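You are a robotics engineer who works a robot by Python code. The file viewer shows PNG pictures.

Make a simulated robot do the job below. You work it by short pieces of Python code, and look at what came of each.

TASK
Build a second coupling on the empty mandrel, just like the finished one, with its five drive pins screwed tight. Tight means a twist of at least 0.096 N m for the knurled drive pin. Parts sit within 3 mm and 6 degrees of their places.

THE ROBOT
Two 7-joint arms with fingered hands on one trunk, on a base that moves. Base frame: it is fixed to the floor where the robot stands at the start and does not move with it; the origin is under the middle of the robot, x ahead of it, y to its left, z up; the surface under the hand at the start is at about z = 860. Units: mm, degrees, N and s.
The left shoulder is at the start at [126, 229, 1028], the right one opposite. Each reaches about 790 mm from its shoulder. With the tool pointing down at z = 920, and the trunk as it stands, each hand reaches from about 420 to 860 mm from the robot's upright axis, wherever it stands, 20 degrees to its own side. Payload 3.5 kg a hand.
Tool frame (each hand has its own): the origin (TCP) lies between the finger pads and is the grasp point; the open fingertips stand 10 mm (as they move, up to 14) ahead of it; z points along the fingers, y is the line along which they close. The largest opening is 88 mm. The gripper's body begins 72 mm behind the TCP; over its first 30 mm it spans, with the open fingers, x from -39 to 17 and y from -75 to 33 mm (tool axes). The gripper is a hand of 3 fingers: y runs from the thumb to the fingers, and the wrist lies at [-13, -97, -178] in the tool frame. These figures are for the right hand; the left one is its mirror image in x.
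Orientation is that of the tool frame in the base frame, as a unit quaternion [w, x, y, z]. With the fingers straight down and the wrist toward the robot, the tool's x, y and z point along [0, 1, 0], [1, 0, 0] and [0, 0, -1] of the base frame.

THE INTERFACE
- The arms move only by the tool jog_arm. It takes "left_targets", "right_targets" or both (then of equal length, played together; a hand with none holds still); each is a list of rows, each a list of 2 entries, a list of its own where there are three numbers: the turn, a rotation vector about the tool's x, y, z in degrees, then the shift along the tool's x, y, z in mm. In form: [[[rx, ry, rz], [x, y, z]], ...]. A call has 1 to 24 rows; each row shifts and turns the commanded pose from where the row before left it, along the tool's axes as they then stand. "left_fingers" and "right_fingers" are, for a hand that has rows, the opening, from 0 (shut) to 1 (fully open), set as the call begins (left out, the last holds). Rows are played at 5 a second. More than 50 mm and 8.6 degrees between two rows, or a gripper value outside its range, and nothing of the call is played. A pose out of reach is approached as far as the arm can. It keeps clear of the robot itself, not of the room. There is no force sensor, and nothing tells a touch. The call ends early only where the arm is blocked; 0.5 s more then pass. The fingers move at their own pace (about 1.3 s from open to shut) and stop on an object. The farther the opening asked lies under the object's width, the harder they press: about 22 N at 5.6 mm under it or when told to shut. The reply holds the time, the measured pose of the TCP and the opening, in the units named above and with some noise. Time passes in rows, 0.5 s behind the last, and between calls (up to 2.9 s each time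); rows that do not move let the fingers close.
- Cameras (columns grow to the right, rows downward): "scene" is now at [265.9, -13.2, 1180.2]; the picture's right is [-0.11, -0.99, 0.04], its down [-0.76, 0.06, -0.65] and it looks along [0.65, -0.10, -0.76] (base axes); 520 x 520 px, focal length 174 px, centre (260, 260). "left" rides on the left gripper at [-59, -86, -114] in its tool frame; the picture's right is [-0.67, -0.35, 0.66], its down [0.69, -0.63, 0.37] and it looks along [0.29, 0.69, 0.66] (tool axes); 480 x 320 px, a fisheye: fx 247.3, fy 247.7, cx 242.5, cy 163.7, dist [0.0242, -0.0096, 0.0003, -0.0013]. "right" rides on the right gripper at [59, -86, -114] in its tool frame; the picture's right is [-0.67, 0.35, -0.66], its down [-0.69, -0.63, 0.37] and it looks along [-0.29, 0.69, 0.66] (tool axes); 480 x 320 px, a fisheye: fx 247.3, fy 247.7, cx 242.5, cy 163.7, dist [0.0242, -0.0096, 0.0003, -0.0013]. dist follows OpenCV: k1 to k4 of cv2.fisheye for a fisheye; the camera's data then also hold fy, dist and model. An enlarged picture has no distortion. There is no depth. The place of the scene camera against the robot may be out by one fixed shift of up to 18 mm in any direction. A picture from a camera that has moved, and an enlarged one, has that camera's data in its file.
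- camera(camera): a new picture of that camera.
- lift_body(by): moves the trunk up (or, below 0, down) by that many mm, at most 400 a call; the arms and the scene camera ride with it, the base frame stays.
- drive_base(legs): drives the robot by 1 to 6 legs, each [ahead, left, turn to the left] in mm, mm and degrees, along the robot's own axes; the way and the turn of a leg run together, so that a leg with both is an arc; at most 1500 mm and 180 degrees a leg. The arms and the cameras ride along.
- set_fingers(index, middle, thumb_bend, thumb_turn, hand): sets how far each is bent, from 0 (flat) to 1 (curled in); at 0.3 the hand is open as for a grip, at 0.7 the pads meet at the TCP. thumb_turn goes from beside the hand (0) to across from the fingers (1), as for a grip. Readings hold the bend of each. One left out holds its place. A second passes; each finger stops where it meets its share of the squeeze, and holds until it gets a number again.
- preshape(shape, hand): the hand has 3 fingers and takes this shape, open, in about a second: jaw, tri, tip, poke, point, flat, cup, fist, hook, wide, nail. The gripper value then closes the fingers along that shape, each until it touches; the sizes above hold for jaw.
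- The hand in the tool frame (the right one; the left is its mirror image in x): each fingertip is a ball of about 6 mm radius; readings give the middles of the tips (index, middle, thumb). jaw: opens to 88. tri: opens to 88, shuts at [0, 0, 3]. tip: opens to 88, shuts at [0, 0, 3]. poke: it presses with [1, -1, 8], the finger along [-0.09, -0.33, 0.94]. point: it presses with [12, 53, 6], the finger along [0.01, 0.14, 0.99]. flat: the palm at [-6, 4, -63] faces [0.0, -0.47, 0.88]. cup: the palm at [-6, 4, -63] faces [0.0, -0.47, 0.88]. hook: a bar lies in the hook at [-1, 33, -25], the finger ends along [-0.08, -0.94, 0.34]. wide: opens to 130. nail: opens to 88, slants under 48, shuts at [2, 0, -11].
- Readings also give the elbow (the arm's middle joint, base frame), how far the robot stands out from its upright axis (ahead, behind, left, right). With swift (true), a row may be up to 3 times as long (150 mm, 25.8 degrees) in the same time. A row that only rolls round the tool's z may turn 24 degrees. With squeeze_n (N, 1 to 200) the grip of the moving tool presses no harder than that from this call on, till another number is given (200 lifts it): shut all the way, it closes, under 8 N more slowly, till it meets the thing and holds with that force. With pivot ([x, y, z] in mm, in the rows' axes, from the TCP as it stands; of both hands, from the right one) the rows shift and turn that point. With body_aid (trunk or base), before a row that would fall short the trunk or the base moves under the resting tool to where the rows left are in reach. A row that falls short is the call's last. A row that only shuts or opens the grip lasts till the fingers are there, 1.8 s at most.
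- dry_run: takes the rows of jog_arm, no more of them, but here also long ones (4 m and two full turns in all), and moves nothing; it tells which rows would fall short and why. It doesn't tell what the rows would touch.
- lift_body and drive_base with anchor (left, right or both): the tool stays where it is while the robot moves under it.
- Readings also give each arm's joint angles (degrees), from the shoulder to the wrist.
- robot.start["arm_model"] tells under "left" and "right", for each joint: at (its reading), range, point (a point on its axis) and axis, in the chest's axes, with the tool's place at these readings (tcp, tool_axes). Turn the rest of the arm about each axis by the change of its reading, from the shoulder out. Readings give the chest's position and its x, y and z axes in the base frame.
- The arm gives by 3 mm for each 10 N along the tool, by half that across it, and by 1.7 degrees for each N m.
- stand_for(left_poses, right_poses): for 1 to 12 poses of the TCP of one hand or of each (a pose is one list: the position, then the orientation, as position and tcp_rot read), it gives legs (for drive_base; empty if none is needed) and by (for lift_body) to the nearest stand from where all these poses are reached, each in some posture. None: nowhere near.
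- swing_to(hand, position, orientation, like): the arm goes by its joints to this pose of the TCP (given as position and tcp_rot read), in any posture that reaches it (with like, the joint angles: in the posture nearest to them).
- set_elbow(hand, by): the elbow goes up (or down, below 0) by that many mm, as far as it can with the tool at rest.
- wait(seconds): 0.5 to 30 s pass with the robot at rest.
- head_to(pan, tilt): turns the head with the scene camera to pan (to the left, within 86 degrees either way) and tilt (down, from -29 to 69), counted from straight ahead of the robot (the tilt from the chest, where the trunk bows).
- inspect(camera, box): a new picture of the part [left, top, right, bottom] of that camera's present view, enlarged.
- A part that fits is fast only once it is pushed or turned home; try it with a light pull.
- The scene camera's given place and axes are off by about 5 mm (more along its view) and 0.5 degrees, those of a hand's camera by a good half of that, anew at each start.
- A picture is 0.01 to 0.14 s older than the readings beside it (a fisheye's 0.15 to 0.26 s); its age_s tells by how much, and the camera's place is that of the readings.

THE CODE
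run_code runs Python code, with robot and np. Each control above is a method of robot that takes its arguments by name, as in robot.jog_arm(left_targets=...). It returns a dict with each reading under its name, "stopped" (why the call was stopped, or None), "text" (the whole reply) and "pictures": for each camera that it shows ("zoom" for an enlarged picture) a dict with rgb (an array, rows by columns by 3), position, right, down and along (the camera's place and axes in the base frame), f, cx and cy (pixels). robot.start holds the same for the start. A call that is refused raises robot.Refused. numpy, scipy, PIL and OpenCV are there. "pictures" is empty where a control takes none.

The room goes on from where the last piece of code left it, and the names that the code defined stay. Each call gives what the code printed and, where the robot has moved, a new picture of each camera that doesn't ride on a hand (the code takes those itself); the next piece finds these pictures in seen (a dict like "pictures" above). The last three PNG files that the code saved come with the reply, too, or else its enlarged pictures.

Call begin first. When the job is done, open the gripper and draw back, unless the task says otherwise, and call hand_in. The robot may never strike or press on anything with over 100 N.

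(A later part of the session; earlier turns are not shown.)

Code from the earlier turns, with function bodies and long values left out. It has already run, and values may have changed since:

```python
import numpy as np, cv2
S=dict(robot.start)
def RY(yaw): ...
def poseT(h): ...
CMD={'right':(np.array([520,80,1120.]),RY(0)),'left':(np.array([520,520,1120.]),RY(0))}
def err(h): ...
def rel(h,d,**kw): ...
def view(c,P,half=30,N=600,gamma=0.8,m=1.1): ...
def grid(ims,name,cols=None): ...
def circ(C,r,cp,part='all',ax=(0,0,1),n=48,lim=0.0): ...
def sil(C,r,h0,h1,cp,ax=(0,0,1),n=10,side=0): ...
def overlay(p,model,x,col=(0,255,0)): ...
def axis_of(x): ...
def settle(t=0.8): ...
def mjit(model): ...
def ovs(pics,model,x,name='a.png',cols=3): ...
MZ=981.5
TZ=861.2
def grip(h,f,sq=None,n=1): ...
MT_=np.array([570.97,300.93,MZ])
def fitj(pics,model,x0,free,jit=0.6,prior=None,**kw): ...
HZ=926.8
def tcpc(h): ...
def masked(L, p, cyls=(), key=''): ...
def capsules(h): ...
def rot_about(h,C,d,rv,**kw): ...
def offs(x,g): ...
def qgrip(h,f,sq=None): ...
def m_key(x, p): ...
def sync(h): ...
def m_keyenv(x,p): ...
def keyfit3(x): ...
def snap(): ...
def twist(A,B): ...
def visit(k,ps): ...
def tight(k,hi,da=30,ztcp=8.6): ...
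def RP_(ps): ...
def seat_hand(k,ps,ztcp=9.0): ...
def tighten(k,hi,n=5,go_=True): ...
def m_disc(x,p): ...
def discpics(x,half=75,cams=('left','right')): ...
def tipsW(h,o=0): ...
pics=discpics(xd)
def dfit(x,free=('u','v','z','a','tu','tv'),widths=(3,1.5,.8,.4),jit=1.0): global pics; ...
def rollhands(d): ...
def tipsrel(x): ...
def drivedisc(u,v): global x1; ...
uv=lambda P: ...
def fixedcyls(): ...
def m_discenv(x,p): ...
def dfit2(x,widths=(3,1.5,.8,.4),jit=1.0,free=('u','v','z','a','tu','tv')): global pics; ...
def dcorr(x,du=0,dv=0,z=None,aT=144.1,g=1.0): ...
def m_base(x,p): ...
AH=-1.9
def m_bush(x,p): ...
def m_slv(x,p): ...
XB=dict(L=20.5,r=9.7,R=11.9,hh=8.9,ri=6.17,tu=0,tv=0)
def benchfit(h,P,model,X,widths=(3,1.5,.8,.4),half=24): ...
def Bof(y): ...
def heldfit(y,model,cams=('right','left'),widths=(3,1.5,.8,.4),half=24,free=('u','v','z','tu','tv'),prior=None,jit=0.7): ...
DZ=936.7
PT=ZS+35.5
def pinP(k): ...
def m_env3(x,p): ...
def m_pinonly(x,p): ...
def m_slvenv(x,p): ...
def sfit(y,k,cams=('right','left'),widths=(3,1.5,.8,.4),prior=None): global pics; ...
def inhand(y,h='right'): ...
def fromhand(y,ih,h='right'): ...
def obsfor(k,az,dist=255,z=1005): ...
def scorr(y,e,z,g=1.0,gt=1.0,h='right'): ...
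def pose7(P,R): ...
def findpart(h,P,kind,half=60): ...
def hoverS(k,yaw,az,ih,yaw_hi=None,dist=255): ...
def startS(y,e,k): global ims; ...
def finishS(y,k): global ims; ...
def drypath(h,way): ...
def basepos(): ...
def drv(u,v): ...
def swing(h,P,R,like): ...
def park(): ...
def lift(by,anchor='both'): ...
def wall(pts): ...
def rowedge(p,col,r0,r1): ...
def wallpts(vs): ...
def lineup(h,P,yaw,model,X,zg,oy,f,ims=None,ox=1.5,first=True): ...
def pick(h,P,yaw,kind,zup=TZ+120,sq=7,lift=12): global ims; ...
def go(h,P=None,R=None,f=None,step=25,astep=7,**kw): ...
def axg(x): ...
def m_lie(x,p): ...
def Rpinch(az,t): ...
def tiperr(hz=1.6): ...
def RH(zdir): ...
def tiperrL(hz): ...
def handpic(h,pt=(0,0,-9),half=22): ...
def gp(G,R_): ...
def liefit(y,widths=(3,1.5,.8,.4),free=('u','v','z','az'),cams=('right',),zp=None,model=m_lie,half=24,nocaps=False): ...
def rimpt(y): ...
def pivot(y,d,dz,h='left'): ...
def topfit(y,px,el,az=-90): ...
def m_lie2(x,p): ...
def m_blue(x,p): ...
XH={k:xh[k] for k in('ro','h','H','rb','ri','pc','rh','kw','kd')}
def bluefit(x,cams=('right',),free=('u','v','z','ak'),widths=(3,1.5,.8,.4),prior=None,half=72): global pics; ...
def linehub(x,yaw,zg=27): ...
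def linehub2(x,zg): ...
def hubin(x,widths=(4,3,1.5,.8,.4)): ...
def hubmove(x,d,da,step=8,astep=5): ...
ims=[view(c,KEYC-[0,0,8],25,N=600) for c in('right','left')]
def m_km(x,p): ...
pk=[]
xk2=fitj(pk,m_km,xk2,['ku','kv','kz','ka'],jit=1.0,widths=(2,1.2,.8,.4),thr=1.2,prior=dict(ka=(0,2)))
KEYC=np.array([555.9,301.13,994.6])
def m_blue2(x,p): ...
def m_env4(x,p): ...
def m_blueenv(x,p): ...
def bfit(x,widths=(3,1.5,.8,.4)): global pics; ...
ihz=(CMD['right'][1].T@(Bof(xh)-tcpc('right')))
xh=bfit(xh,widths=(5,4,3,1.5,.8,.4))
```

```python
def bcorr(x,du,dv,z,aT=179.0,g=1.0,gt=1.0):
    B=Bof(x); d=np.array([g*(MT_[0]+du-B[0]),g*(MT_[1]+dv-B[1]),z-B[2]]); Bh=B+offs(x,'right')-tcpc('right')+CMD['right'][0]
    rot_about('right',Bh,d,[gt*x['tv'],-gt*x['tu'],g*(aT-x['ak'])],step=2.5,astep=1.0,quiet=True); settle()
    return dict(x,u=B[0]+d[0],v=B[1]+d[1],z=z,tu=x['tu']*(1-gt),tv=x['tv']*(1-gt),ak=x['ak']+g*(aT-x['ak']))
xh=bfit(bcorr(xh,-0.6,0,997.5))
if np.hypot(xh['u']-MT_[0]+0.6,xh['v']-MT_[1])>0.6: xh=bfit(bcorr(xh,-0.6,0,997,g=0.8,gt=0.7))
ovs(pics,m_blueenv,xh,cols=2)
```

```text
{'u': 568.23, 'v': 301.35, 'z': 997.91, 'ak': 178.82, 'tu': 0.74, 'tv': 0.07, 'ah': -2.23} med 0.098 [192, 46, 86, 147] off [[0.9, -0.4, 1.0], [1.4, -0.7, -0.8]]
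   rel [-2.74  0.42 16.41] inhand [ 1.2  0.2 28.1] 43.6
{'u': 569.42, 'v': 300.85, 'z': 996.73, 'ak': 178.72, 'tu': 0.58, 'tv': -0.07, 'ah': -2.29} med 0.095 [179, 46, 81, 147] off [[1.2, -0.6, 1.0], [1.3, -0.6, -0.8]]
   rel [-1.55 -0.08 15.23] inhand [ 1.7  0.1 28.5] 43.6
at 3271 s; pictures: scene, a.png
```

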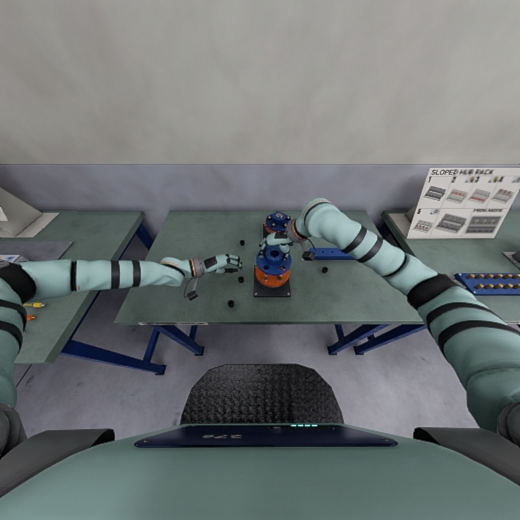

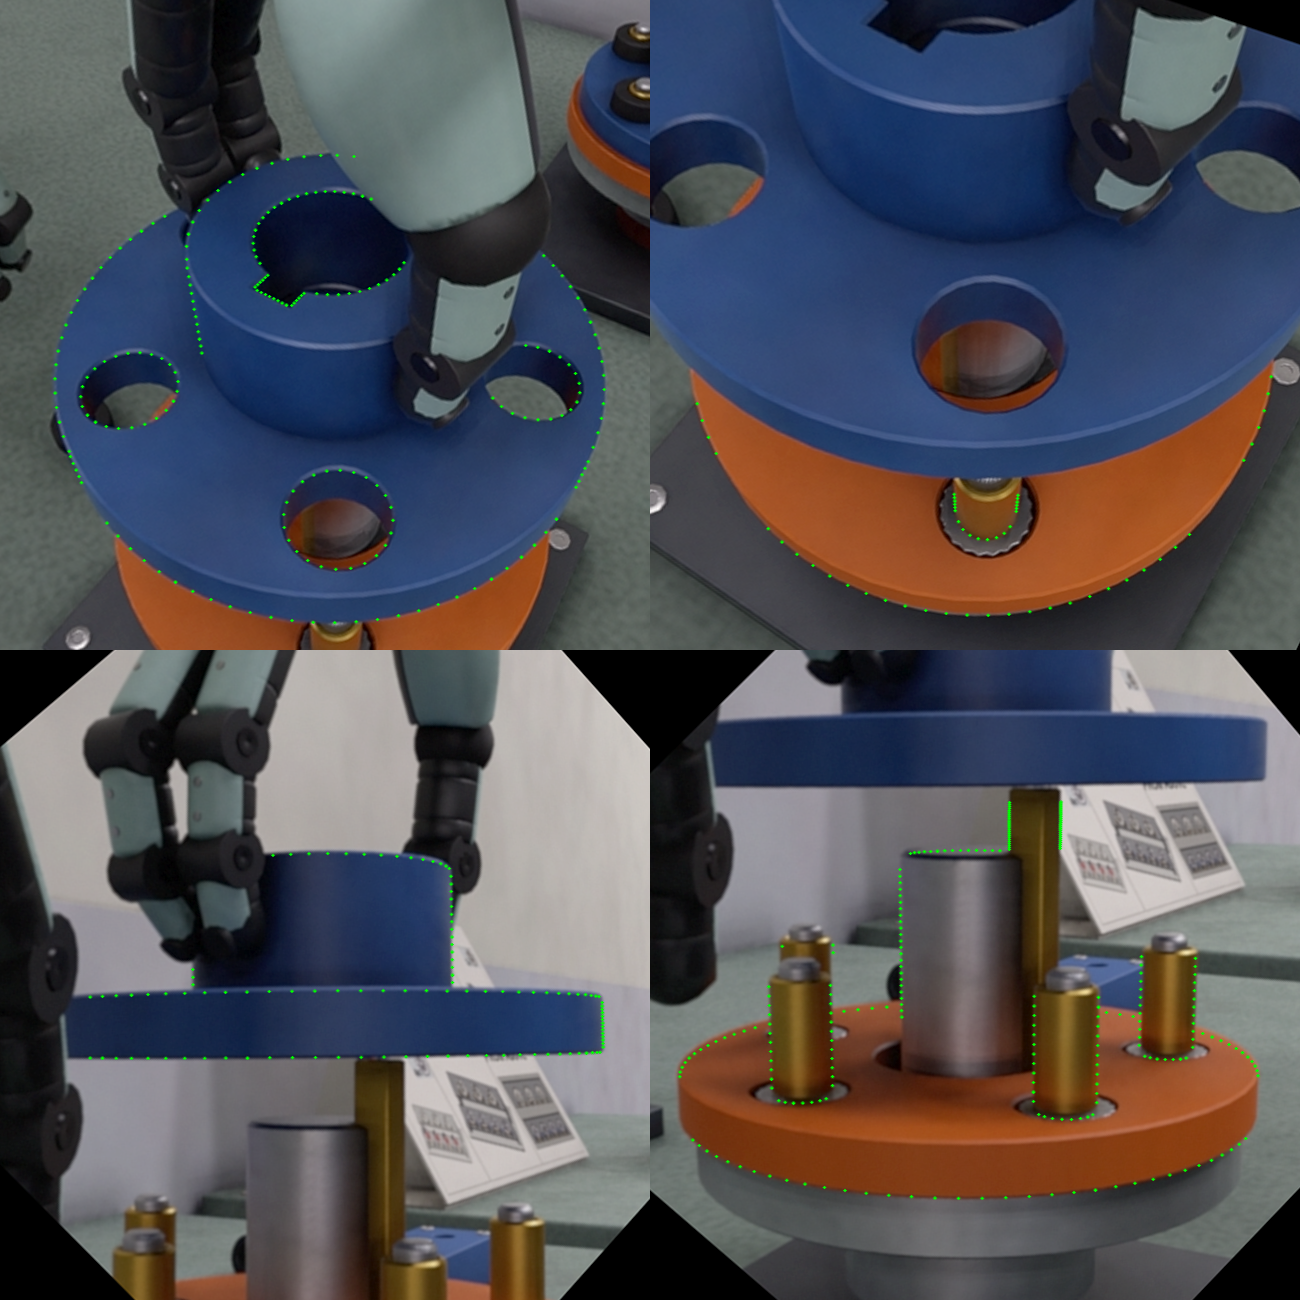

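```python
xh=bfit(hubmove(xh,[0,0,-11.5],0,step=1.5)); print(err('right'))
assert xh['z']<988 and np.hypot(xh['tu'],xh['tv'])<2.5
xh=bfit(bcorr(xh,0,0,984,g=0.9,gt=0.7))
if np.hypot(xh['u']-MT_[0],xh['v']-MT_[1])>0.6: xh=bfit(bcorr(xh,0,0,983.5,g=0.8,gt=0.5))
ovs(pics,m_blueenv,xh,cols=2)
```

```text
{'u': 570.1, 'v': 300.78, 'z': 986.0, 'ak': 178.83, 'tu': -0.58, 'tv': 0.29, 'ah': -2.23} med 0.093 [197, 34, 77, 89] off [[0.4, 0.0, 1.0], [0.7, 1.0, -0.1]]
   rel [-0.87 -0.15  4.5 ] inhand [ 1.3 -0.2 28.5] 43.4
(array([-1.4 ,  3.24,  0.53]), array([-0.07,  0.19,  0.39]))
{'u': 571.46, 'v': 300.55, 'z': 983.69, 'ak': 178.68, 'tu': 0.25, 'tv': -0.24, 'ah': -2.19} med 0.101 [191, 39, 70, 91] off [[-0.0, 0.2, 0.9], [0.7, 0.8, -0.2]]
   rel [ 0.49 -0.38  2.19] inhand [ 1.4  0.7 28. ] 43.4
{'u': 571.63, 'v': 300.79, 'z': 983.46, 'ak': 179.57, 'tu': -0.04, 'tv': -0.04, 'ah': -2.12} med 0.109 [195, 39, 73, 95] off [[-0.1, 0.1, 0.8], [0.7, 0.9, -0.2]]
   rel [ 0.66 -0.14  1.96] inhand [ 1.   0.6 28. ] 43.8
at 3276 s; pictures: scene, a.png
```

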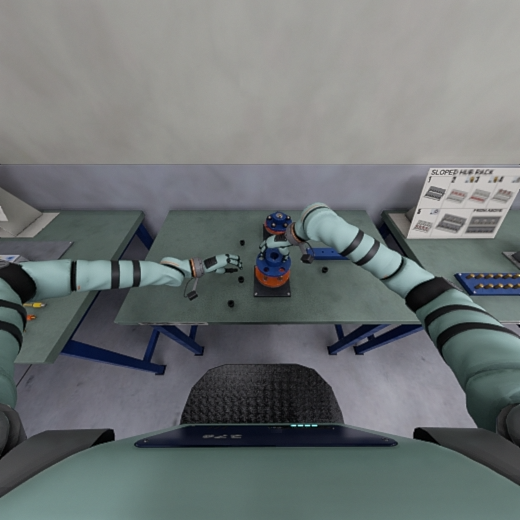

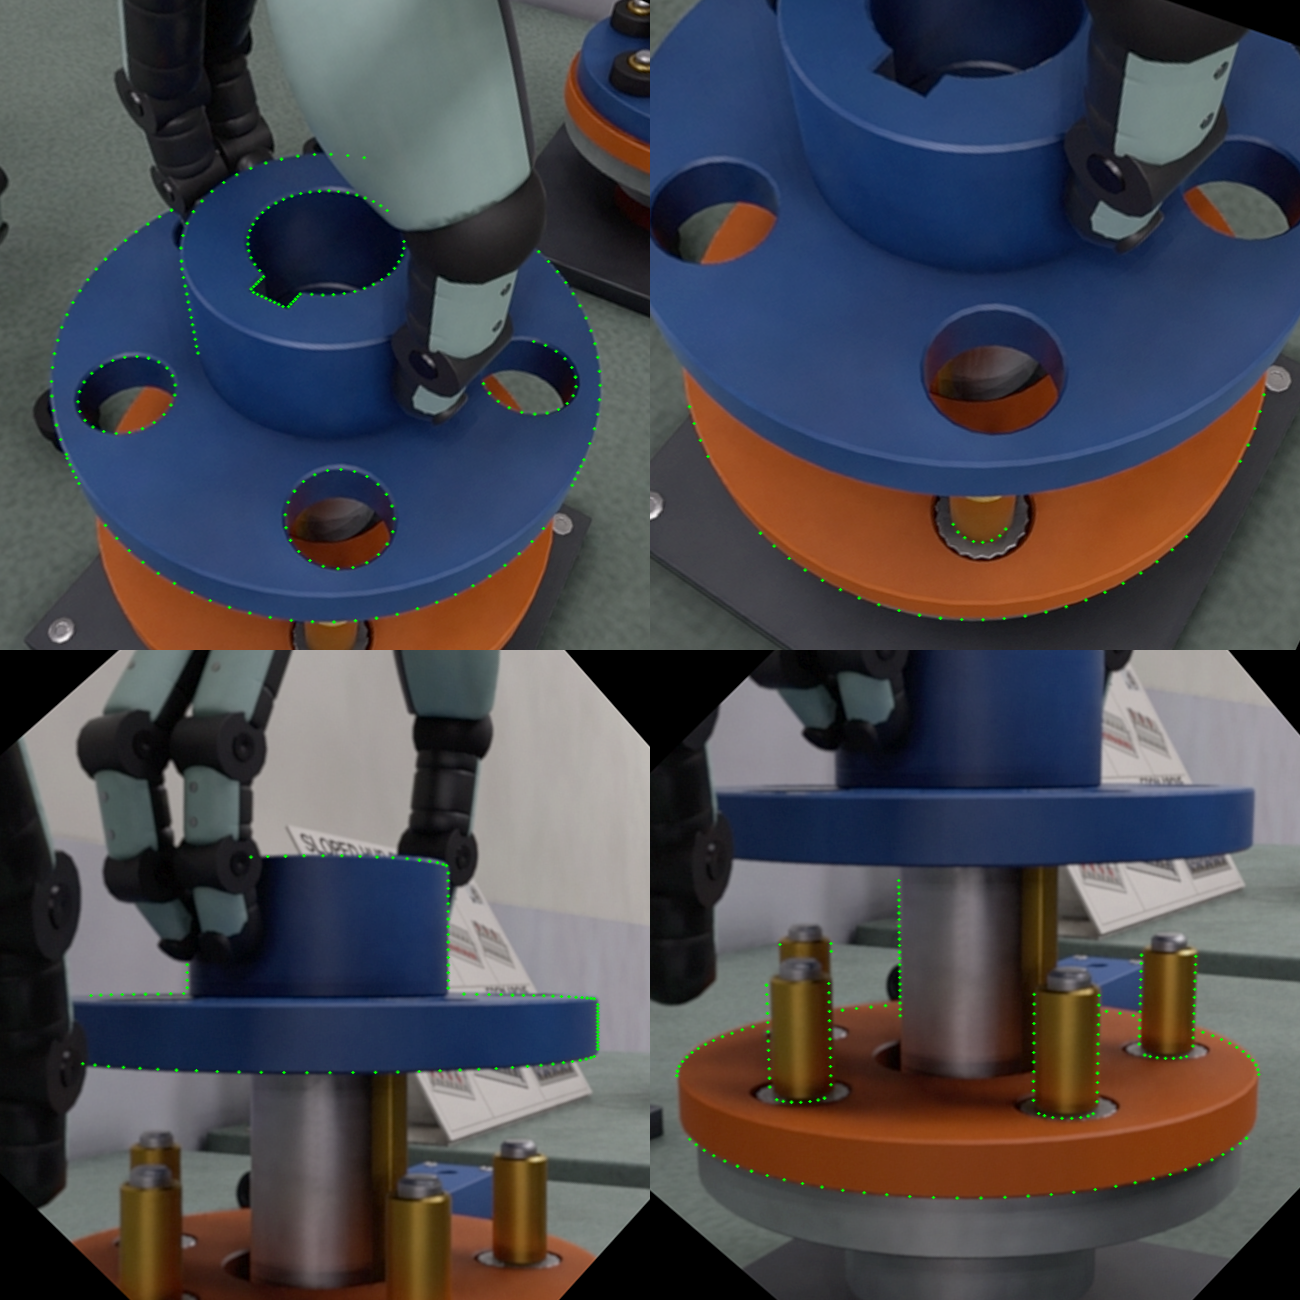

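```python
xh=bfit(hubmove(xh,[-0.5,0.1,-8],0,step=1.0)); print(err('right'))
ovs(pics[::2],m_blueenv,xh,cols=2)
```

```text
{'u': 571.07, 'v': 301.18, 'z': 974.86, 'ak': 179.7, 'tu': -1.12, 'tv': 0.24, 'ah': -1.95} med 0.118 [188, 28, 70, 92] off [[0.4, -1.7, 0.5], [0.6, 0.9, -0.1]]
   rel [ 0.1   0.25 -6.64] inhand [ 0.6  0.5 28.3] 43.5
(array([ 0.24,  2.91, -0.08]), array([-0.26,  0.02, -0.17]))
at 3279 s; pictures: scene, a.png
```

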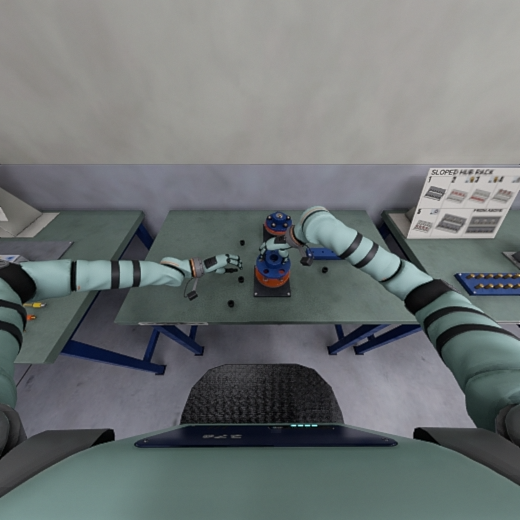

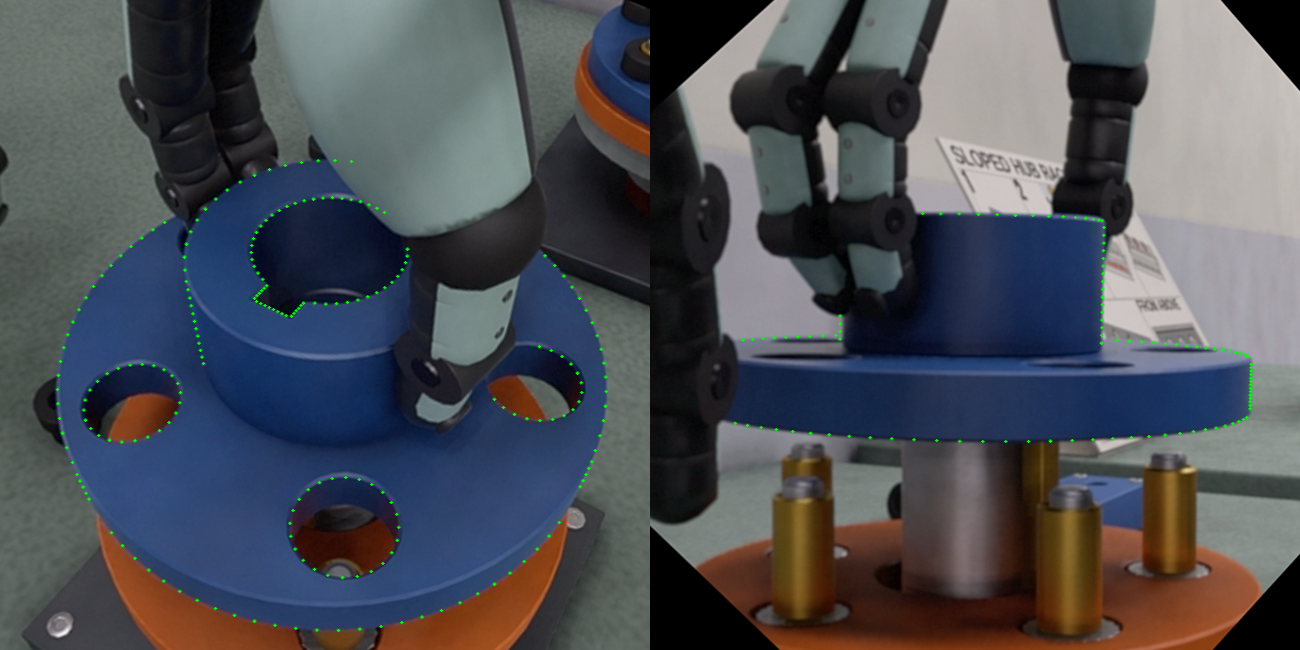

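```python
xh=bfit(bcorr(xh,0.2,0,962,aT=178.8,g=0.5,gt=0.7)); print(err('right'))
assert xh['z']<965
xh=bfit(bcorr(xh,0.2,0,944,aT=178.1,g=0.8,gt=0.5)); print(err('right'))
ovs(pics[::2],m_blueenv,xh,cols=2)
```

```text
{'u': 571.05, 'v': 301.32, 'z': 963.26, 'ak': 179.19, 'tu': 0.75, 'tv': -0.65, 'ah': -2.09} med 0.112 [196, 15, 70, 76] off [[-0.2, -0.6, 0.0], [0.6, 0.6, -0.3]]
   rel [  0.08   0.39 -18.24] inhand [ 1.7  0.5 28.6] 43.8
(array([0.17, 2.5 , 0.77]), array([-0.1 , -0.07,  0.43]))
{'u': 571.08, 'v': 300.65, 'z': 943.03, 'ak': 178.38, 'tu': 0.33, 'tv': -0.07, 'ah': -1.84} med 0.08 [147, 54, 83, 69] off [[-0.4, 0.3, 1.2], [0.9, 0.1, -0.6]]
   rel [  0.11  -0.28 -38.47] inhand [ 1.6  0.2 28.6] 43.8
(array([0.81, 3.42, 0.13]), array([-0.32,  0.18,  0.31]))
at 3284 s; pictures: scene, a.png
```

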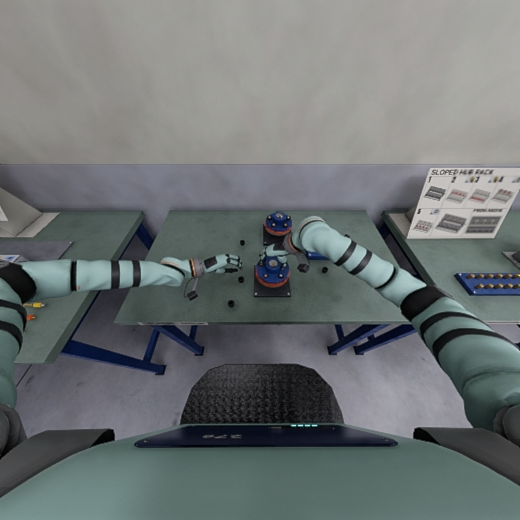

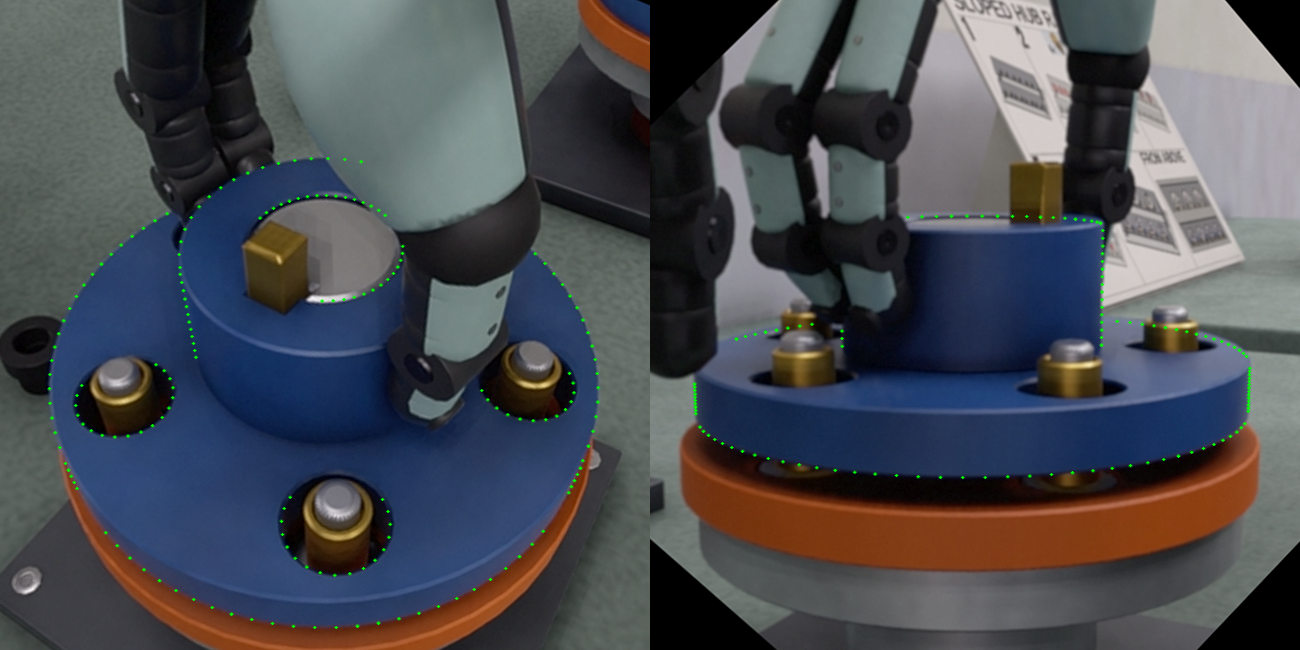

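```python
xh=hubmove(xh,[0,0,-5],0,step=1.0); xh=bfit(xh)
rel('right',[0,0,DZ+0.2-xh['z']-3.8],step=1.0,quiet=True); settle(); xh=bfit(dict(xh,z=DZ+0.2)); print(err('right'))
qgrip('right',0.66); settle(); print(S['right_fingertips']); sync('right')
rel('right',[0,0,12],step=3,quiet=True); go('right',CMD['right'][0]+[0,0,50],step=10)
xh=bfit(xh); ovs(pics,m_blueenv,xh,cols=2)
```

```text
{'u': 571.27, 'v': 300.72, 'z': 937.7, 'ak': 178.55, 'tu': 0.01, 'tv': 0.29, 'ah': -1.68} med 0.118 [113, 101, 101, 74] off [[-1.0, 0.5, 0.9], [-0.1, -0.5, -0.4]]
   rel [  0.3   -0.21 -43.8 ] inhand [ 0.1  0.5 33.8] 37.1
{'u': 571.22, 'v': 300.55, 'z': 937.64, 'ak': 177.79, 'tu': -0.49, 'tv': 0.55, 'ah': -1.5} med 0.145 [98, 94, 73, 95] off [[-0.5, -0.1, 1.0], [-0.6, 0.5, -0.5]]
   rel [  0.25  -0.38 -43.86] inhand [-1.2 -0.2 33.1] 36.7
(array([-1.99,  3.87,  8.93]), array([ 0.14, -0.16,  0.43]))
[[7.0, 34.9, 2.7], [-7.2, 35.9, 3.1], [-0.2, -36.2, 3.3]]
{'u': 571.09, 'v': 300.46, 'z': 938.29, 'ak': 178.58, 'tu': -0.08, 'tv': 0.35, 'ah': -1.75} med 0.118 [132, 102, 123, 110] off [[-1.6, -0.2, 0.6], [0.2, -0.4, -0.9]]
   rel [  0.12  -0.47 -43.21] inhand [ 4.7  0.3 85.2] 59.0
at 3296 s; pictures: scene, a.png
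```

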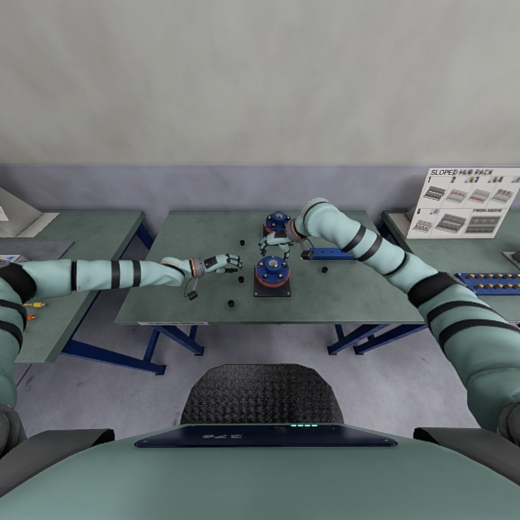

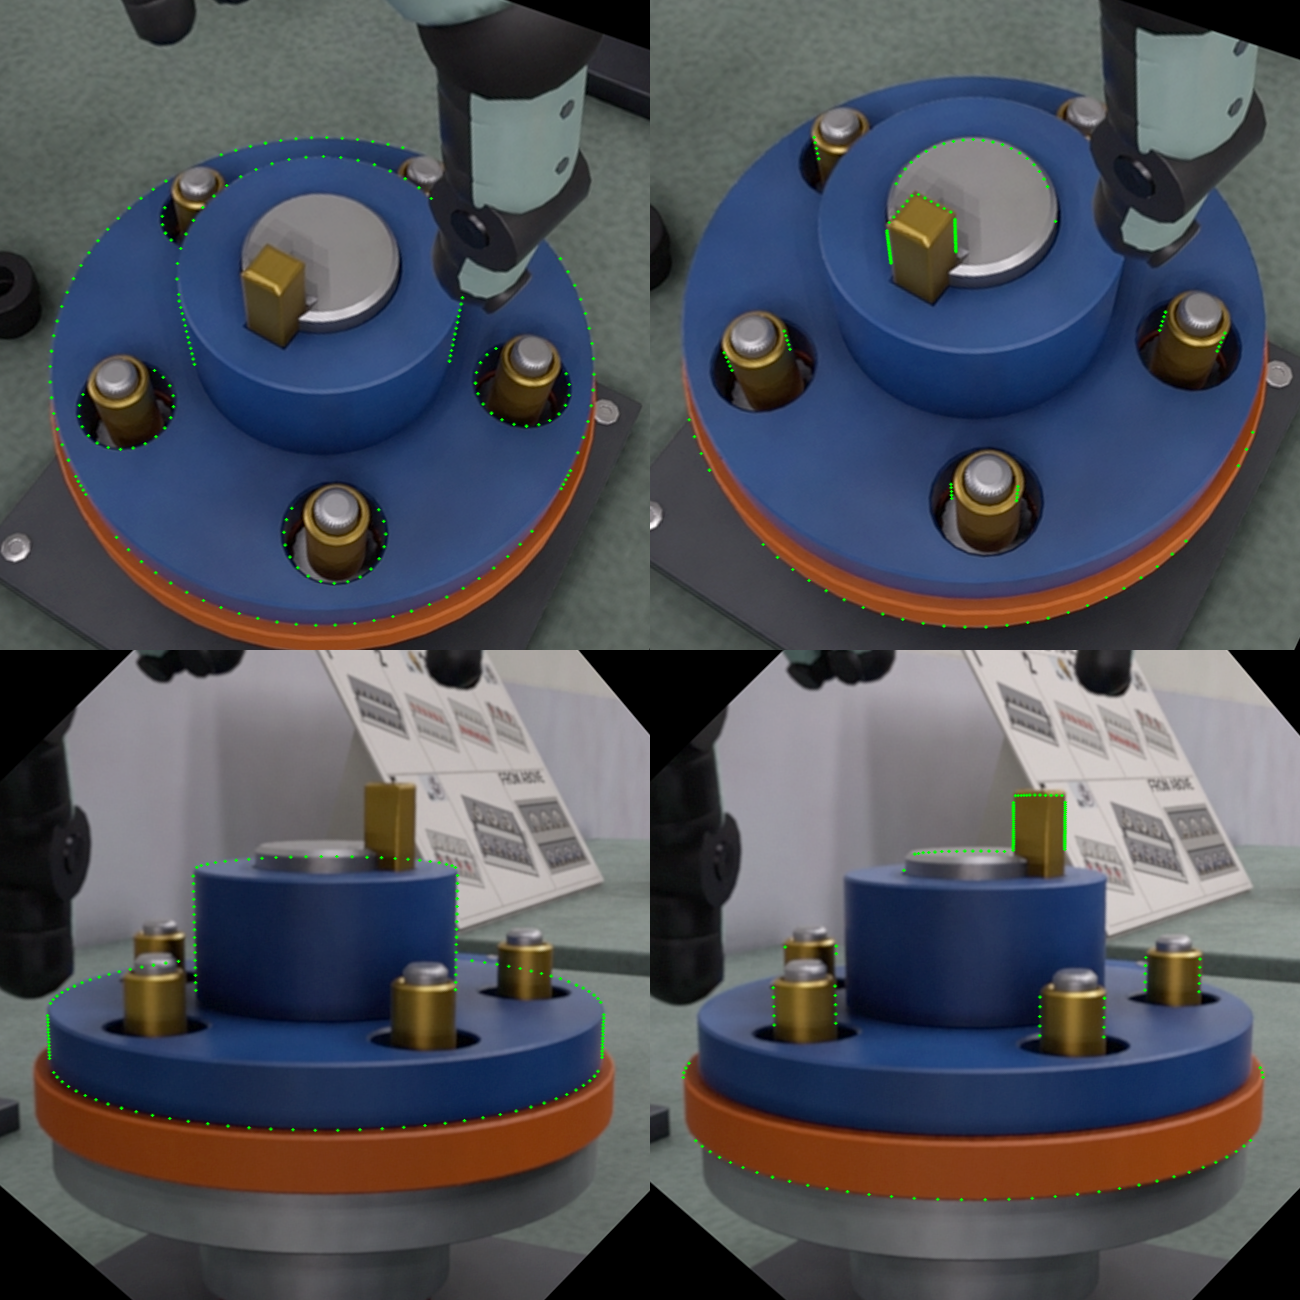

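```python
XHF=dict(XH,u=571.15,v=300.7,z=937.9,ak=178.4,tu=0,tv=0); FT=949.4; BUSH={}; ZGB=20.0; OYB=0.8; AH=-1.75
def pickB(h,P,yaw,fg=0.186,zup=TZ+120):
    global ims
    ims=[]; R=RY(yaw); sg=1 if h=='right' else -1
    go(h,np.array([P[0],P[1],zup])+R@[-sg*12,-8,0],R,f=0.45); Q,p=findpart(h,P,'bush'); ims.append(p['rgb'])
    if Q is None: grid(ims,'a.png',1); raise RuntimeError('not found')
    y=lineup(h,Q,yaw,m_bush,XB,ZGB,OYB,0.45,ims,ox=0.3); tz=tcpc(h)[2]-y['z']
    grip(h,fg,200); rel(h,[0,0,8],step=4,quiet=True); settle()
    return heldB(h,tz,y)
def heldB(h,tz,y=None):
    B=tcpc(h)+CMD[h][1]@[0,0,tz]
    yb,ps=heldfit(dict(XB,u=B[0],v=B[1],z=B[2]),m_bush,cams=(h,),jit=0.01,prior=dict(z=(B[2],1.0),tu=(0,3),tv=(0,3)))
    ims.append(overlay(ps[0],mjit(m_bush),yb)); ih=inhand(yb,h); print('inhand',ih[0].round(1),ih[1].round(3),S[h+'_gripper_width'],S[h+'_fingertips']); grid(ims[-4:],'a.png',4); return ih
go('right',[600,130,1040],RY(45))
ih=pickB('right',(630,80),45)
z0=CMD['right'][0][2]
for P,yw in(([570,40],20),([560,140],70)):
    go('right',[P[0],P[1],z0],RY(yw),step=20); ih=heldB('right',ih[0][2])
```

```text
found (np.float64(14.112727726618463), array([615.89,  79.55, 873.7 ]), np.float64(580.3199999999999))
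bench [617.18  80.73 861.15] [59] 0.066
bench [616.87  79.59 860.55] [67] 0.06
 e [-0.81  0.31 -7.05]
bench [616.05  79.36 860.59] [68] 0.056
 e [-0.18 -1.05 -1.11]
bench [616.78  78.71 861.19] [64] 0.047
 e [ 0.01 -0.95 -0.51]
bench [616.77  79.55 860.33] [67] 0.058
 e [-0.26  0.54  0.23]
grip right 0.186 w 19.8 [[7.0, 16.1, 3.1], [-8.2, 15.9, 3.2], [1.0, -14.2, 2.5]] 
{'u': 617.15, 'v': 79.59, 'z': 866.77, 'tu': 0.28, 'tv': 0.57} med 0.054 [39] off [[0.0, -0.0, -0.0]]
inhand [ 0.4  1.2 20.5] [ 0.    0.01 -1.  ] 19.2 [[6.8, 14.9, 3.6], [-6.3, 14.8, 2.4], [1.6, -14.4, 2.6]]
{'u': 570.36, 'v': 39.58, 'z': 865.15, 'tu': 0.59, 'tv': -0.8} med 0.081 [40] off [[-0.0, -0.0, -0.0]]
inhand [ 0.3  1.5 20.6] [-0.02  0.01 -1.  ] 19.1 [[7.3, 15.8, 2.6], [-7.9, 15.0, 2.8], [0.8, -13.9, 2.5]]
{'u': 560.95, 'v': 142.89, 'z': 868.5, 'tu': -3.01, 'tv': 1.02} med 0.043 [46] off [[0.0, 0.0, 0.0]]
inhand [-1.4  1.5 20.6] [ 0.06 -0.   -1.  ] 19.6 [[7.3, 15.8, 2.6], [-7.9, 15.0, 2.8], [-0.2, -13.9, 1.2]]
at 3320 s; pictures: scene, a.png
```

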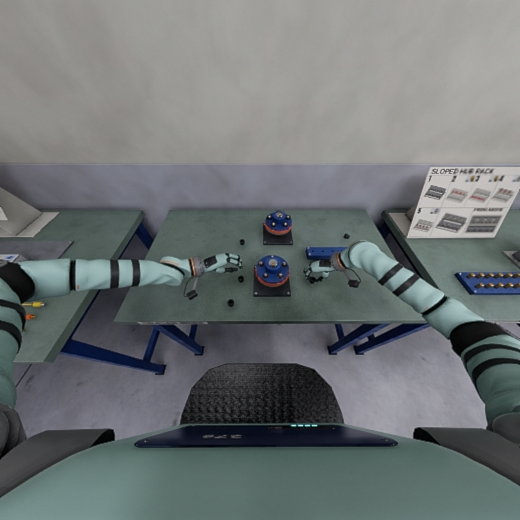

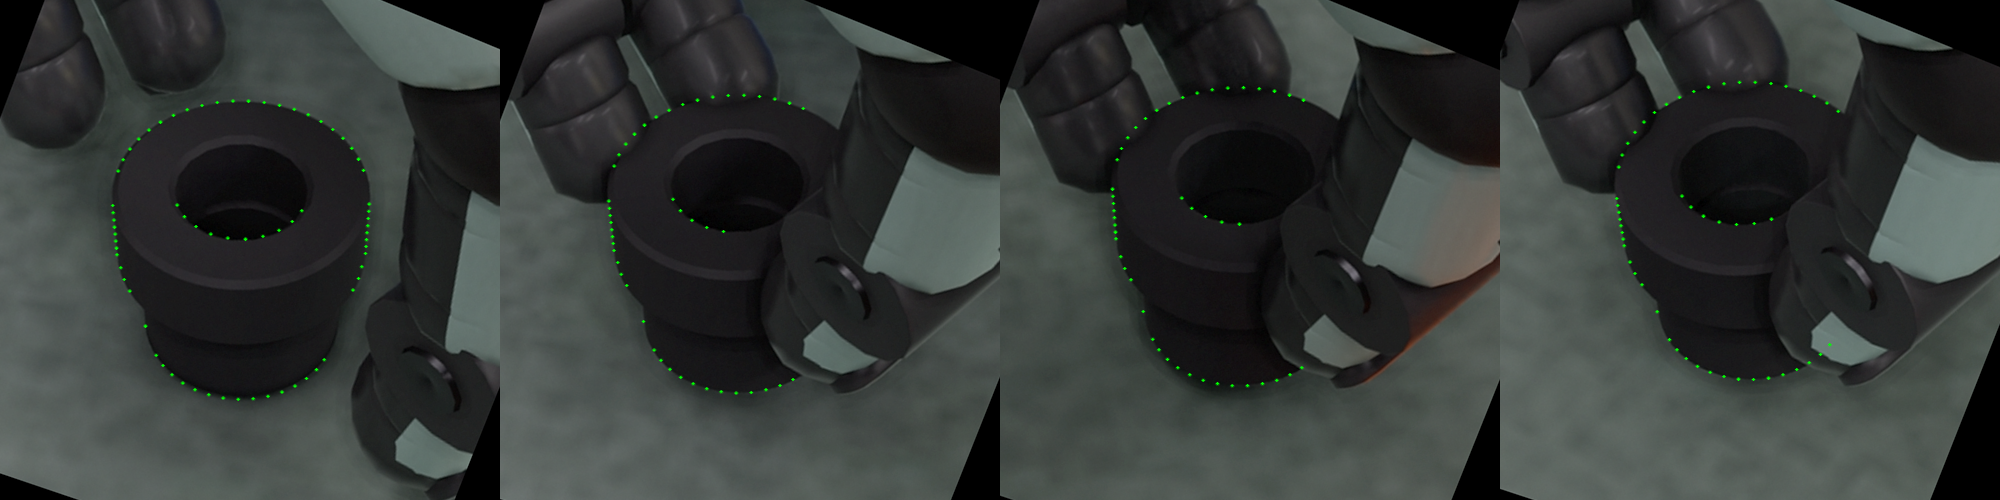

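```python
import inspect as _I
FT=949.4; ST=960.3; BZ=937.7; HC=np.array([XHF['u'],XHF['v'],XHF['z']])
def cylsK(k):
    L=[(MT_,16,HZ,MZ+1),(KEYC,6.5,HZ,995.5),(HC,28.8,FT,978.3)]
    for j in range(5):
        if j==k: continue
        L.append((pinP(j),6.8,FT,PT+1))
        if j in BUSH: L.append((pinP(j),12.8,FT,959))
    return L
def m_tgt(x,p):
    cp=p['position']; Q=np.array([x['pu'],x['pv'],FT]); oc=list(p.get('occ',[]))+list(p.get('cyls',[]))
    L=masked([sil(Q,5.87,1.5,ST-FT-1,cp,n=16),circ(Q+[0,0,PT-FT-0.4],3.4,cp,'far',n=32,lim=0.3)],p,oc,'tg')
    if cp[2]-FT>90: L+=masked([circ(Q+[0,0,-0.2],9.87,cp,'all',n=48)],p,oc+[(Q,6.6,FT-1,PT+0.6)],'tg2')
    return L
def m_envB(x,p):
    cp=p['position']; oc=list(p.get('occ',[])); k=p['k']; B=HC; F=B+[0,0,XHF['h']]; Tp=B+[0,0,XHF['H']]; fc=cylsK(-1)
    L=masked([circ(F-[0,0,0.2],XHF['ro']-0.2,cp,'far',n=96,lim=0.1)],p,oc+fc,'e0')
    L+=masked([circ(np.array([MT_[0]+0.45,MT_[1],DZ-8.8]),61.7,cp,'near',n=96,lim=0.2),sil(B,XHF['ro'],1.2,XHF['h']-1.2,cp,n=10)],p,oc,'e1')
    L+=masked([sil(B,XHF['rb'],XHF['h']+2,XHF['H']-1.5,cp,n=20),circ(Tp-[0,0,0.2],XHF['rb']-0.2,cp,'far',n=48,lim=0.1)],p,oc+fc[:2]+fc[3:],'e2')
    for j in range(5):
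        if j==k or j in BUSH: continue
        Q=pinP(j); L+=masked([sil(Q,5.87,FT-DZ+1.5,ST-DZ-1,cp,n=10)],p,oc+cylsK(j),'e3%d'%j)
    y=dict(u=KEYC[0],v=KEYC[1],z=KEYC[2],tu=0,tv=0,ka=-1.9,w=7.85,KL=108); p['hr']=(0.5,11)
    return L+masked(m_key(y,p),p,oc,'key')
def m_bushenv(x,p): return m_envB(x,p) if p.get('what')=='env' else m_bush(x,p)+m_tgt(x,p)
def ufit(y,k,cams=('right','left'),widths=(3,1.5,.8,.4),prior=None,h='right'):
    global pics
    caps=capsules('right')+capsules('left'); pics=[]; B=Bof(y); y=dict(y); Q=pinP(k); y.setdefault('pu',Q[0]); y.setdefault('pv',Q[1])
    occ=[(B,10.5,B[2]-0.8,B[2]+12),(B,12.7,B[2]+11,B[2]+21.3)]
    for c in cams:
        a=view(c,[Q[0],Q[1],0.5*(B[2]+21+FT)],max(26,0.5*(B[2]+21-FT)+6),N=500); a.update(grp=c,caps=caps,cyls=cylsK(k)+[(HC,59,HC[2],FT)][:0],occ=occ,k=k)
        b=view(c,[MT_[0],MT_[1],955],70,N=600); b.update(grp=c,caps=caps,what='env',occ=occ,k=k); pics+=[a,b]
    pr=dict(pu=(Q[0],0.5),pv=(Q[1],0.5),tu=(y['tu'],1.5),tv=(y['tv'],1.5)); pr.update(prior or {})
    y=fitj(pics,m_bushenv,y,['u','v','z','tu','tv','pu','pv'],jit=1.0,widths=widths,prior=pr,thr=1.2)
    e=np.array([y['pu']-y['u'],y['pv']-y['v']]); print('  to pin',e.round(2),'gap',round(y['z']-ST,2),'inhand',(CMD[h][1].T@(Bof(y)+offs(y,h)-tcpc(h))).round(1),S[h+'_gripper_width']); return y,e
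def hoverB(k,yaw,az,ih,yaw_hi=None,dist=255,obs=True):
    if obs: P,R=obsfor(k,az,dist); go('left',P,R,step=15)
    go('right',CMD['right'][0]*[1,1,0]+[0,0,1035],step=12)
    R=RY(yaw if yaw_hi is None else yaw_hi); go('right',pinP(k)*[1,1,0]+[0,0,1015]-R@ih[0],R,step=15)
    print(S['right_gripper_width'],S['right_fingertips'])
    R=RY(yaw); go('right',pinP(k)*[1,1,0]+[0,0,PT+7]-R@ih[0],R,step=8); settle()
    y=fromhand(dict(XB),ih); y,e=ufit(y,k,widths=(4,3,1.5)); y,e=ufit(y,k,widths=(1.5,.8,.4)); return y,e
print(BUSH, poseT('right')[0].round(1), S['right_gripper_width'], S['right_fingertips'])
y,e=hoverB(0,88,105,ih)
grid([overlay(p,mjit(m_bushenv),y) for p in pics[::2]],'a.png',2); grid([overlay(p,mjit(m_bushenv),y) for p in pics[1::2]],'b.png',2)
```

```text
{} [560.  140.5 888.7] 19.6 [[7.3, 15.8, 2.6], [-7.9, 15.0, 2.8], [-0.2, -13.9, 1.2]]
19.7 [[6.7, 15.1, 3.2], [-7.9, 15.0, 2.8], [0.9, -14.5, 2.2]]
{'u': 614.75, 'v': 298.83, 'z': 970.16, 'tu': -2.72, 'tv': 1.19, 'pu': 614.95, 'pv': 299.94} med 0.178 [64, 146, 75, 137] off [[0.6, 1.1, 0.1], [0.1, 1.5, 0.8]]
  to pin [0.2 1.1] gap 9.86 inhand [-0.4  0.1 19.5] 19.7
{'u': 614.78, 'v': 299.22, 'z': 970.16, 'tu': -2.51, 'tv': 1.0, 'pu': 615.09, 'pv': 299.97} med 0.12 [54, 184, 83, 139] off [[0.6, 1.1, 0.1], [0.1, 1.2, 0.8]]
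  to pin [0.31 0.75] gap 9.86 inhand [-0.4  0.5 19.6] 19.7
at 3333 s; pictures: scene, a.png, b.png
```

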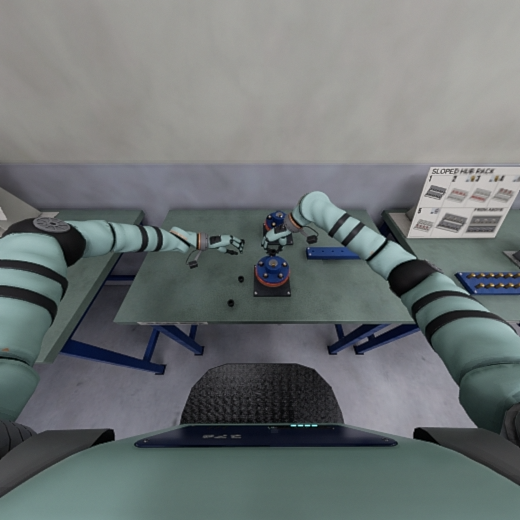

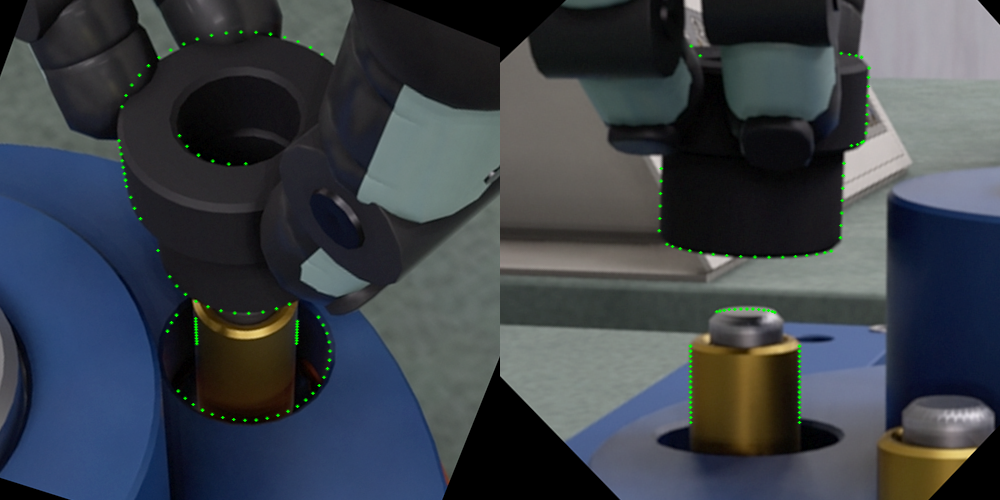

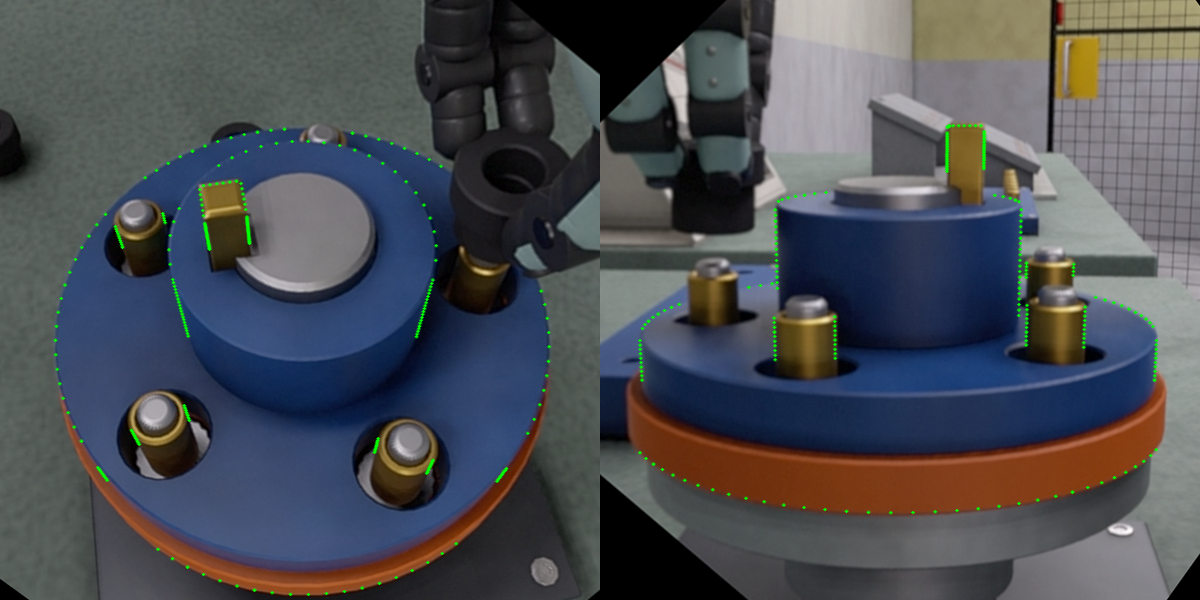

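```python
def startB(y,e,k,cams=('right','left')):
    global ims
    y=scorr(y,e,ST+4,1.0,0.8); y,e=ufit(y,k,cams)
    for it in range(4):
        if np.linalg.norm(e)<0.65: break
        y=scorr(y,e,ST+3,0.7,0.4); y,e=ufit(y,k,cams)
    ims=[overlay(p,mjit(m_bushenv),y) for p in pics[::2]]
    assert np.linalg.norm(e)<0.9 and min(y['_n'][::2])>30
    y=scorr(y,e,ST-4,0.5,0); y,e=ufit(y,k,cams); ims+=[overlay(p,mjit(m_bushenv),y) for p in pics[::2]]
    grid(ims,'a.png',4); return y,e
y,e=startB(y,e,0)
```

```text
{'u': 614.89, 'v': 298.92, 'z': 964.59, 'tu': -0.61, 'tv': 0.42, 'pu': 615.31, 'pv': 299.43} med 0.123 [54, 156, 77, 147] off [[1.3, 0.4, 1.4], [0.1, 1.0, 0.7]]
  to pin [0.43 0.51] gap 4.29 inhand [-0.5  0.4 19.6] 19.7
{'u': 615.14, 'v': 299.61, 'z': 963.05, 'tu': -0.5, 'tv': 0.62, 'pu': 615.35, 'pv': 299.53} med 0.118 [48, 159, 74, 151] off [[0.2, -0.7, 0.8], [0.1, 0.8, 0.6]]
  to pin [ 0.2  -0.08] gap 2.75 inhand [-0.7  0.5 19.5] 19.7
{'u': 615.21, 'v': 299.45, 'z': 956.99, 'tu': 1.29, 'tv': -0.32, 'pu': 615.25, 'pv': 299.41} med 0.138 [45, 161, 54, 143] off [[0.2, -1.0, 1.1], [1.2, 1.3, -0.2]]
  to pin [ 0.04 -0.04] gap -3.31 inhand [-0.   0.5 19.3] 19.4
at 3339 s; pictures: scene, a.png
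```

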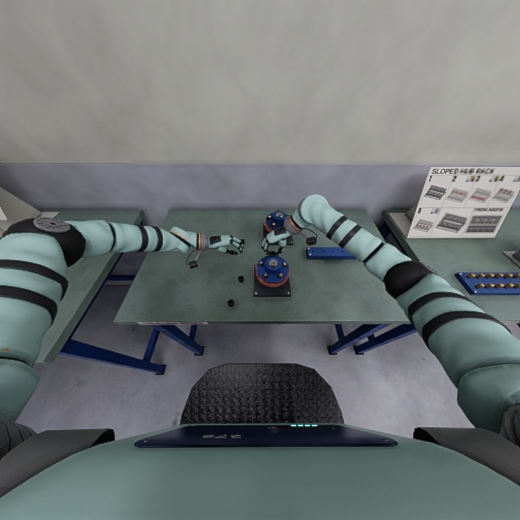

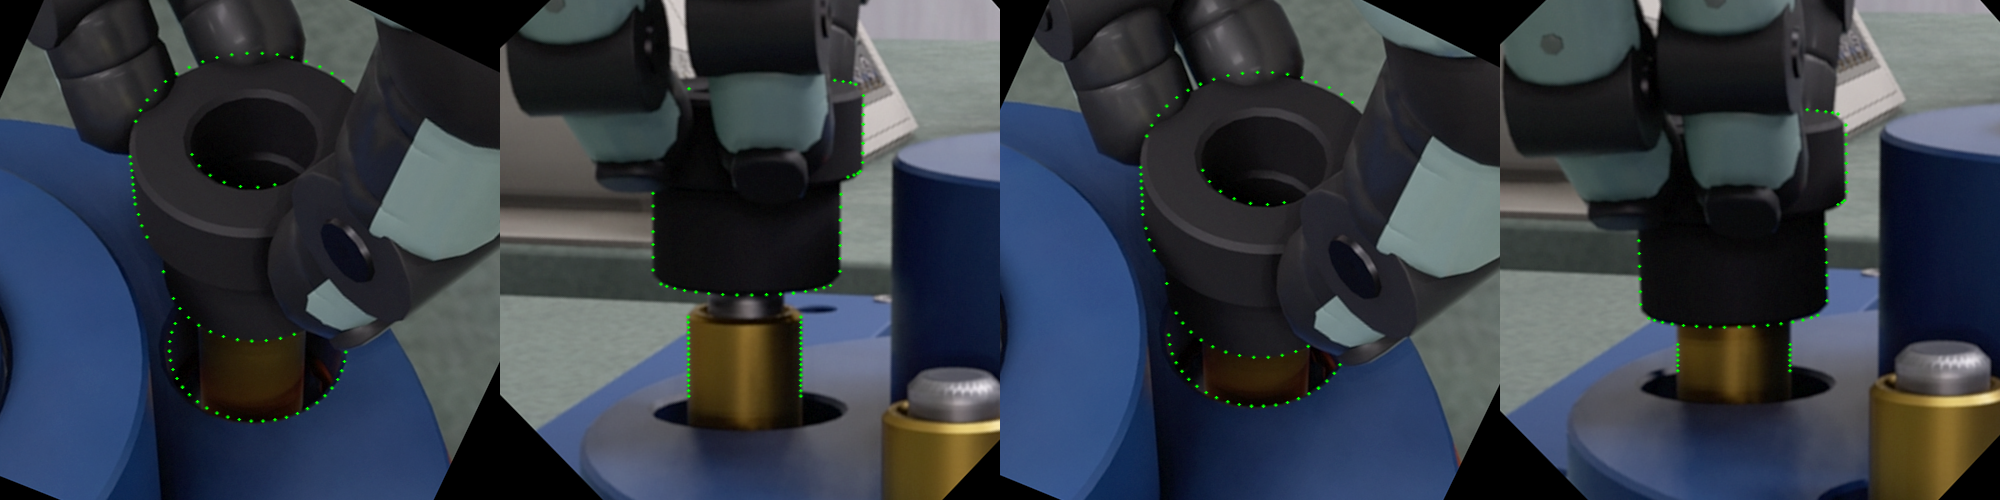

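```python
_cylsK=cylsK
def cylsK(k): return _cylsK(k)+([(HC,58,HC[2],FT-0.6)] if k>=0 else [])
def m_envB(x,p):
    cp=p['position']; oc=list(p.get('occ',[])); k=p['k']; B=HC; F=B+[0,0,XHF['h']]; Tp=B+[0,0,XHF['H']]; fc=_cylsK(-1)
    L=masked([circ(F-[0,0,0.2],XHF['ro']-0.2,cp,'far',n=96,lim=0.1)],p,oc+fc,'e0')
    L+=masked([circ(np.array([MT_[0]+0.45,MT_[1],DZ-8.8]),61.7,cp,'near',n=96,lim=0.2),sil(B,XHF['ro'],1.2,XHF['h']-1.2,cp,n=10)],p,oc,'e1')
    L+=masked([sil(B,XHF['rb'],XHF['h']+2,XHF['H']-1.5,cp,n=20),circ(Tp-[0,0,0.2],XHF['rb']-0.2,cp,'far',n=48,lim=0.1)],p,oc+fc[:2]+fc[3:],'e2')
    for j in range(5):
        if j==k or j in BUSH: continue
        Q=pinP(j); L+=masked([sil(Q,5.87,FT-DZ+1.5,ST-DZ-1,cp,n=10)],p,oc+_cylsK(j),'e3%d'%j)
    y=dict(u=KEYC[0],v=KEYC[1],z=KEYC[2],tu=0,tv=0,ka=-1.9,w=7.85,KL=108); p['hr']=(0.5,11)
    return L+masked(m_key(y,p),p,oc,'key')
ims=[]
z0=y['z']; t0=tcpc('right')[2]
rel('right',[0,0,-5.5],step=1.5,quiet=True); settle(); y,e=ufit(dict(y,z=y['z']-5.5),0); ims+=[overlay(p,mjit(m_bushenv),y) for p in pics[::2]]; print(tcpc('right')[2]-t0,y['z']-z0)
rel('right',[0,0,-5],step=1.5,quiet=True); settle(); y,e=ufit(dict(y,z=y['z']-5),0); ims+=[overlay(p,mjit(m_bushenv),y) for p in pics[::2]]; print(tcpc('right')[2]-t0,y['z']-z0)
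grid(ims,'a.png',4)
```

```text
{'u': 614.87, 'v': 299.69, 'z': 950.19, 'tu': 1.5, 'tv': -1.84, 'pu': 614.86, 'pv': 299.57} med 0.122 [34, 148, 29, 146] off [[1.4, -0.5, 1.1], [1.1, 0.9, -0.4]]
  to pin [-0.01 -0.12] gap -10.11 inhand [-0.2  1.3 19.9] 18.4
-6.199999999999818 -6.794694445487039
{'u': 614.81, 'v': 300.17, 'z': 945.12, 'tu': 1.93, 'tv': -1.45, 'pu': 615.05, 'pv': 299.59} med 0.132 [16, 155, 19, 151] off [[0.7, -0.1, 0.3], [1.3, 0.6, -0.6]]
  to pin [ 0.24 -0.58] gap -15.18 inhand [ 0.3  1.8 20.5] 17.7
-11.399999999999864 -11.864384164772105
at 3343 s; pictures: scene, a.png
```

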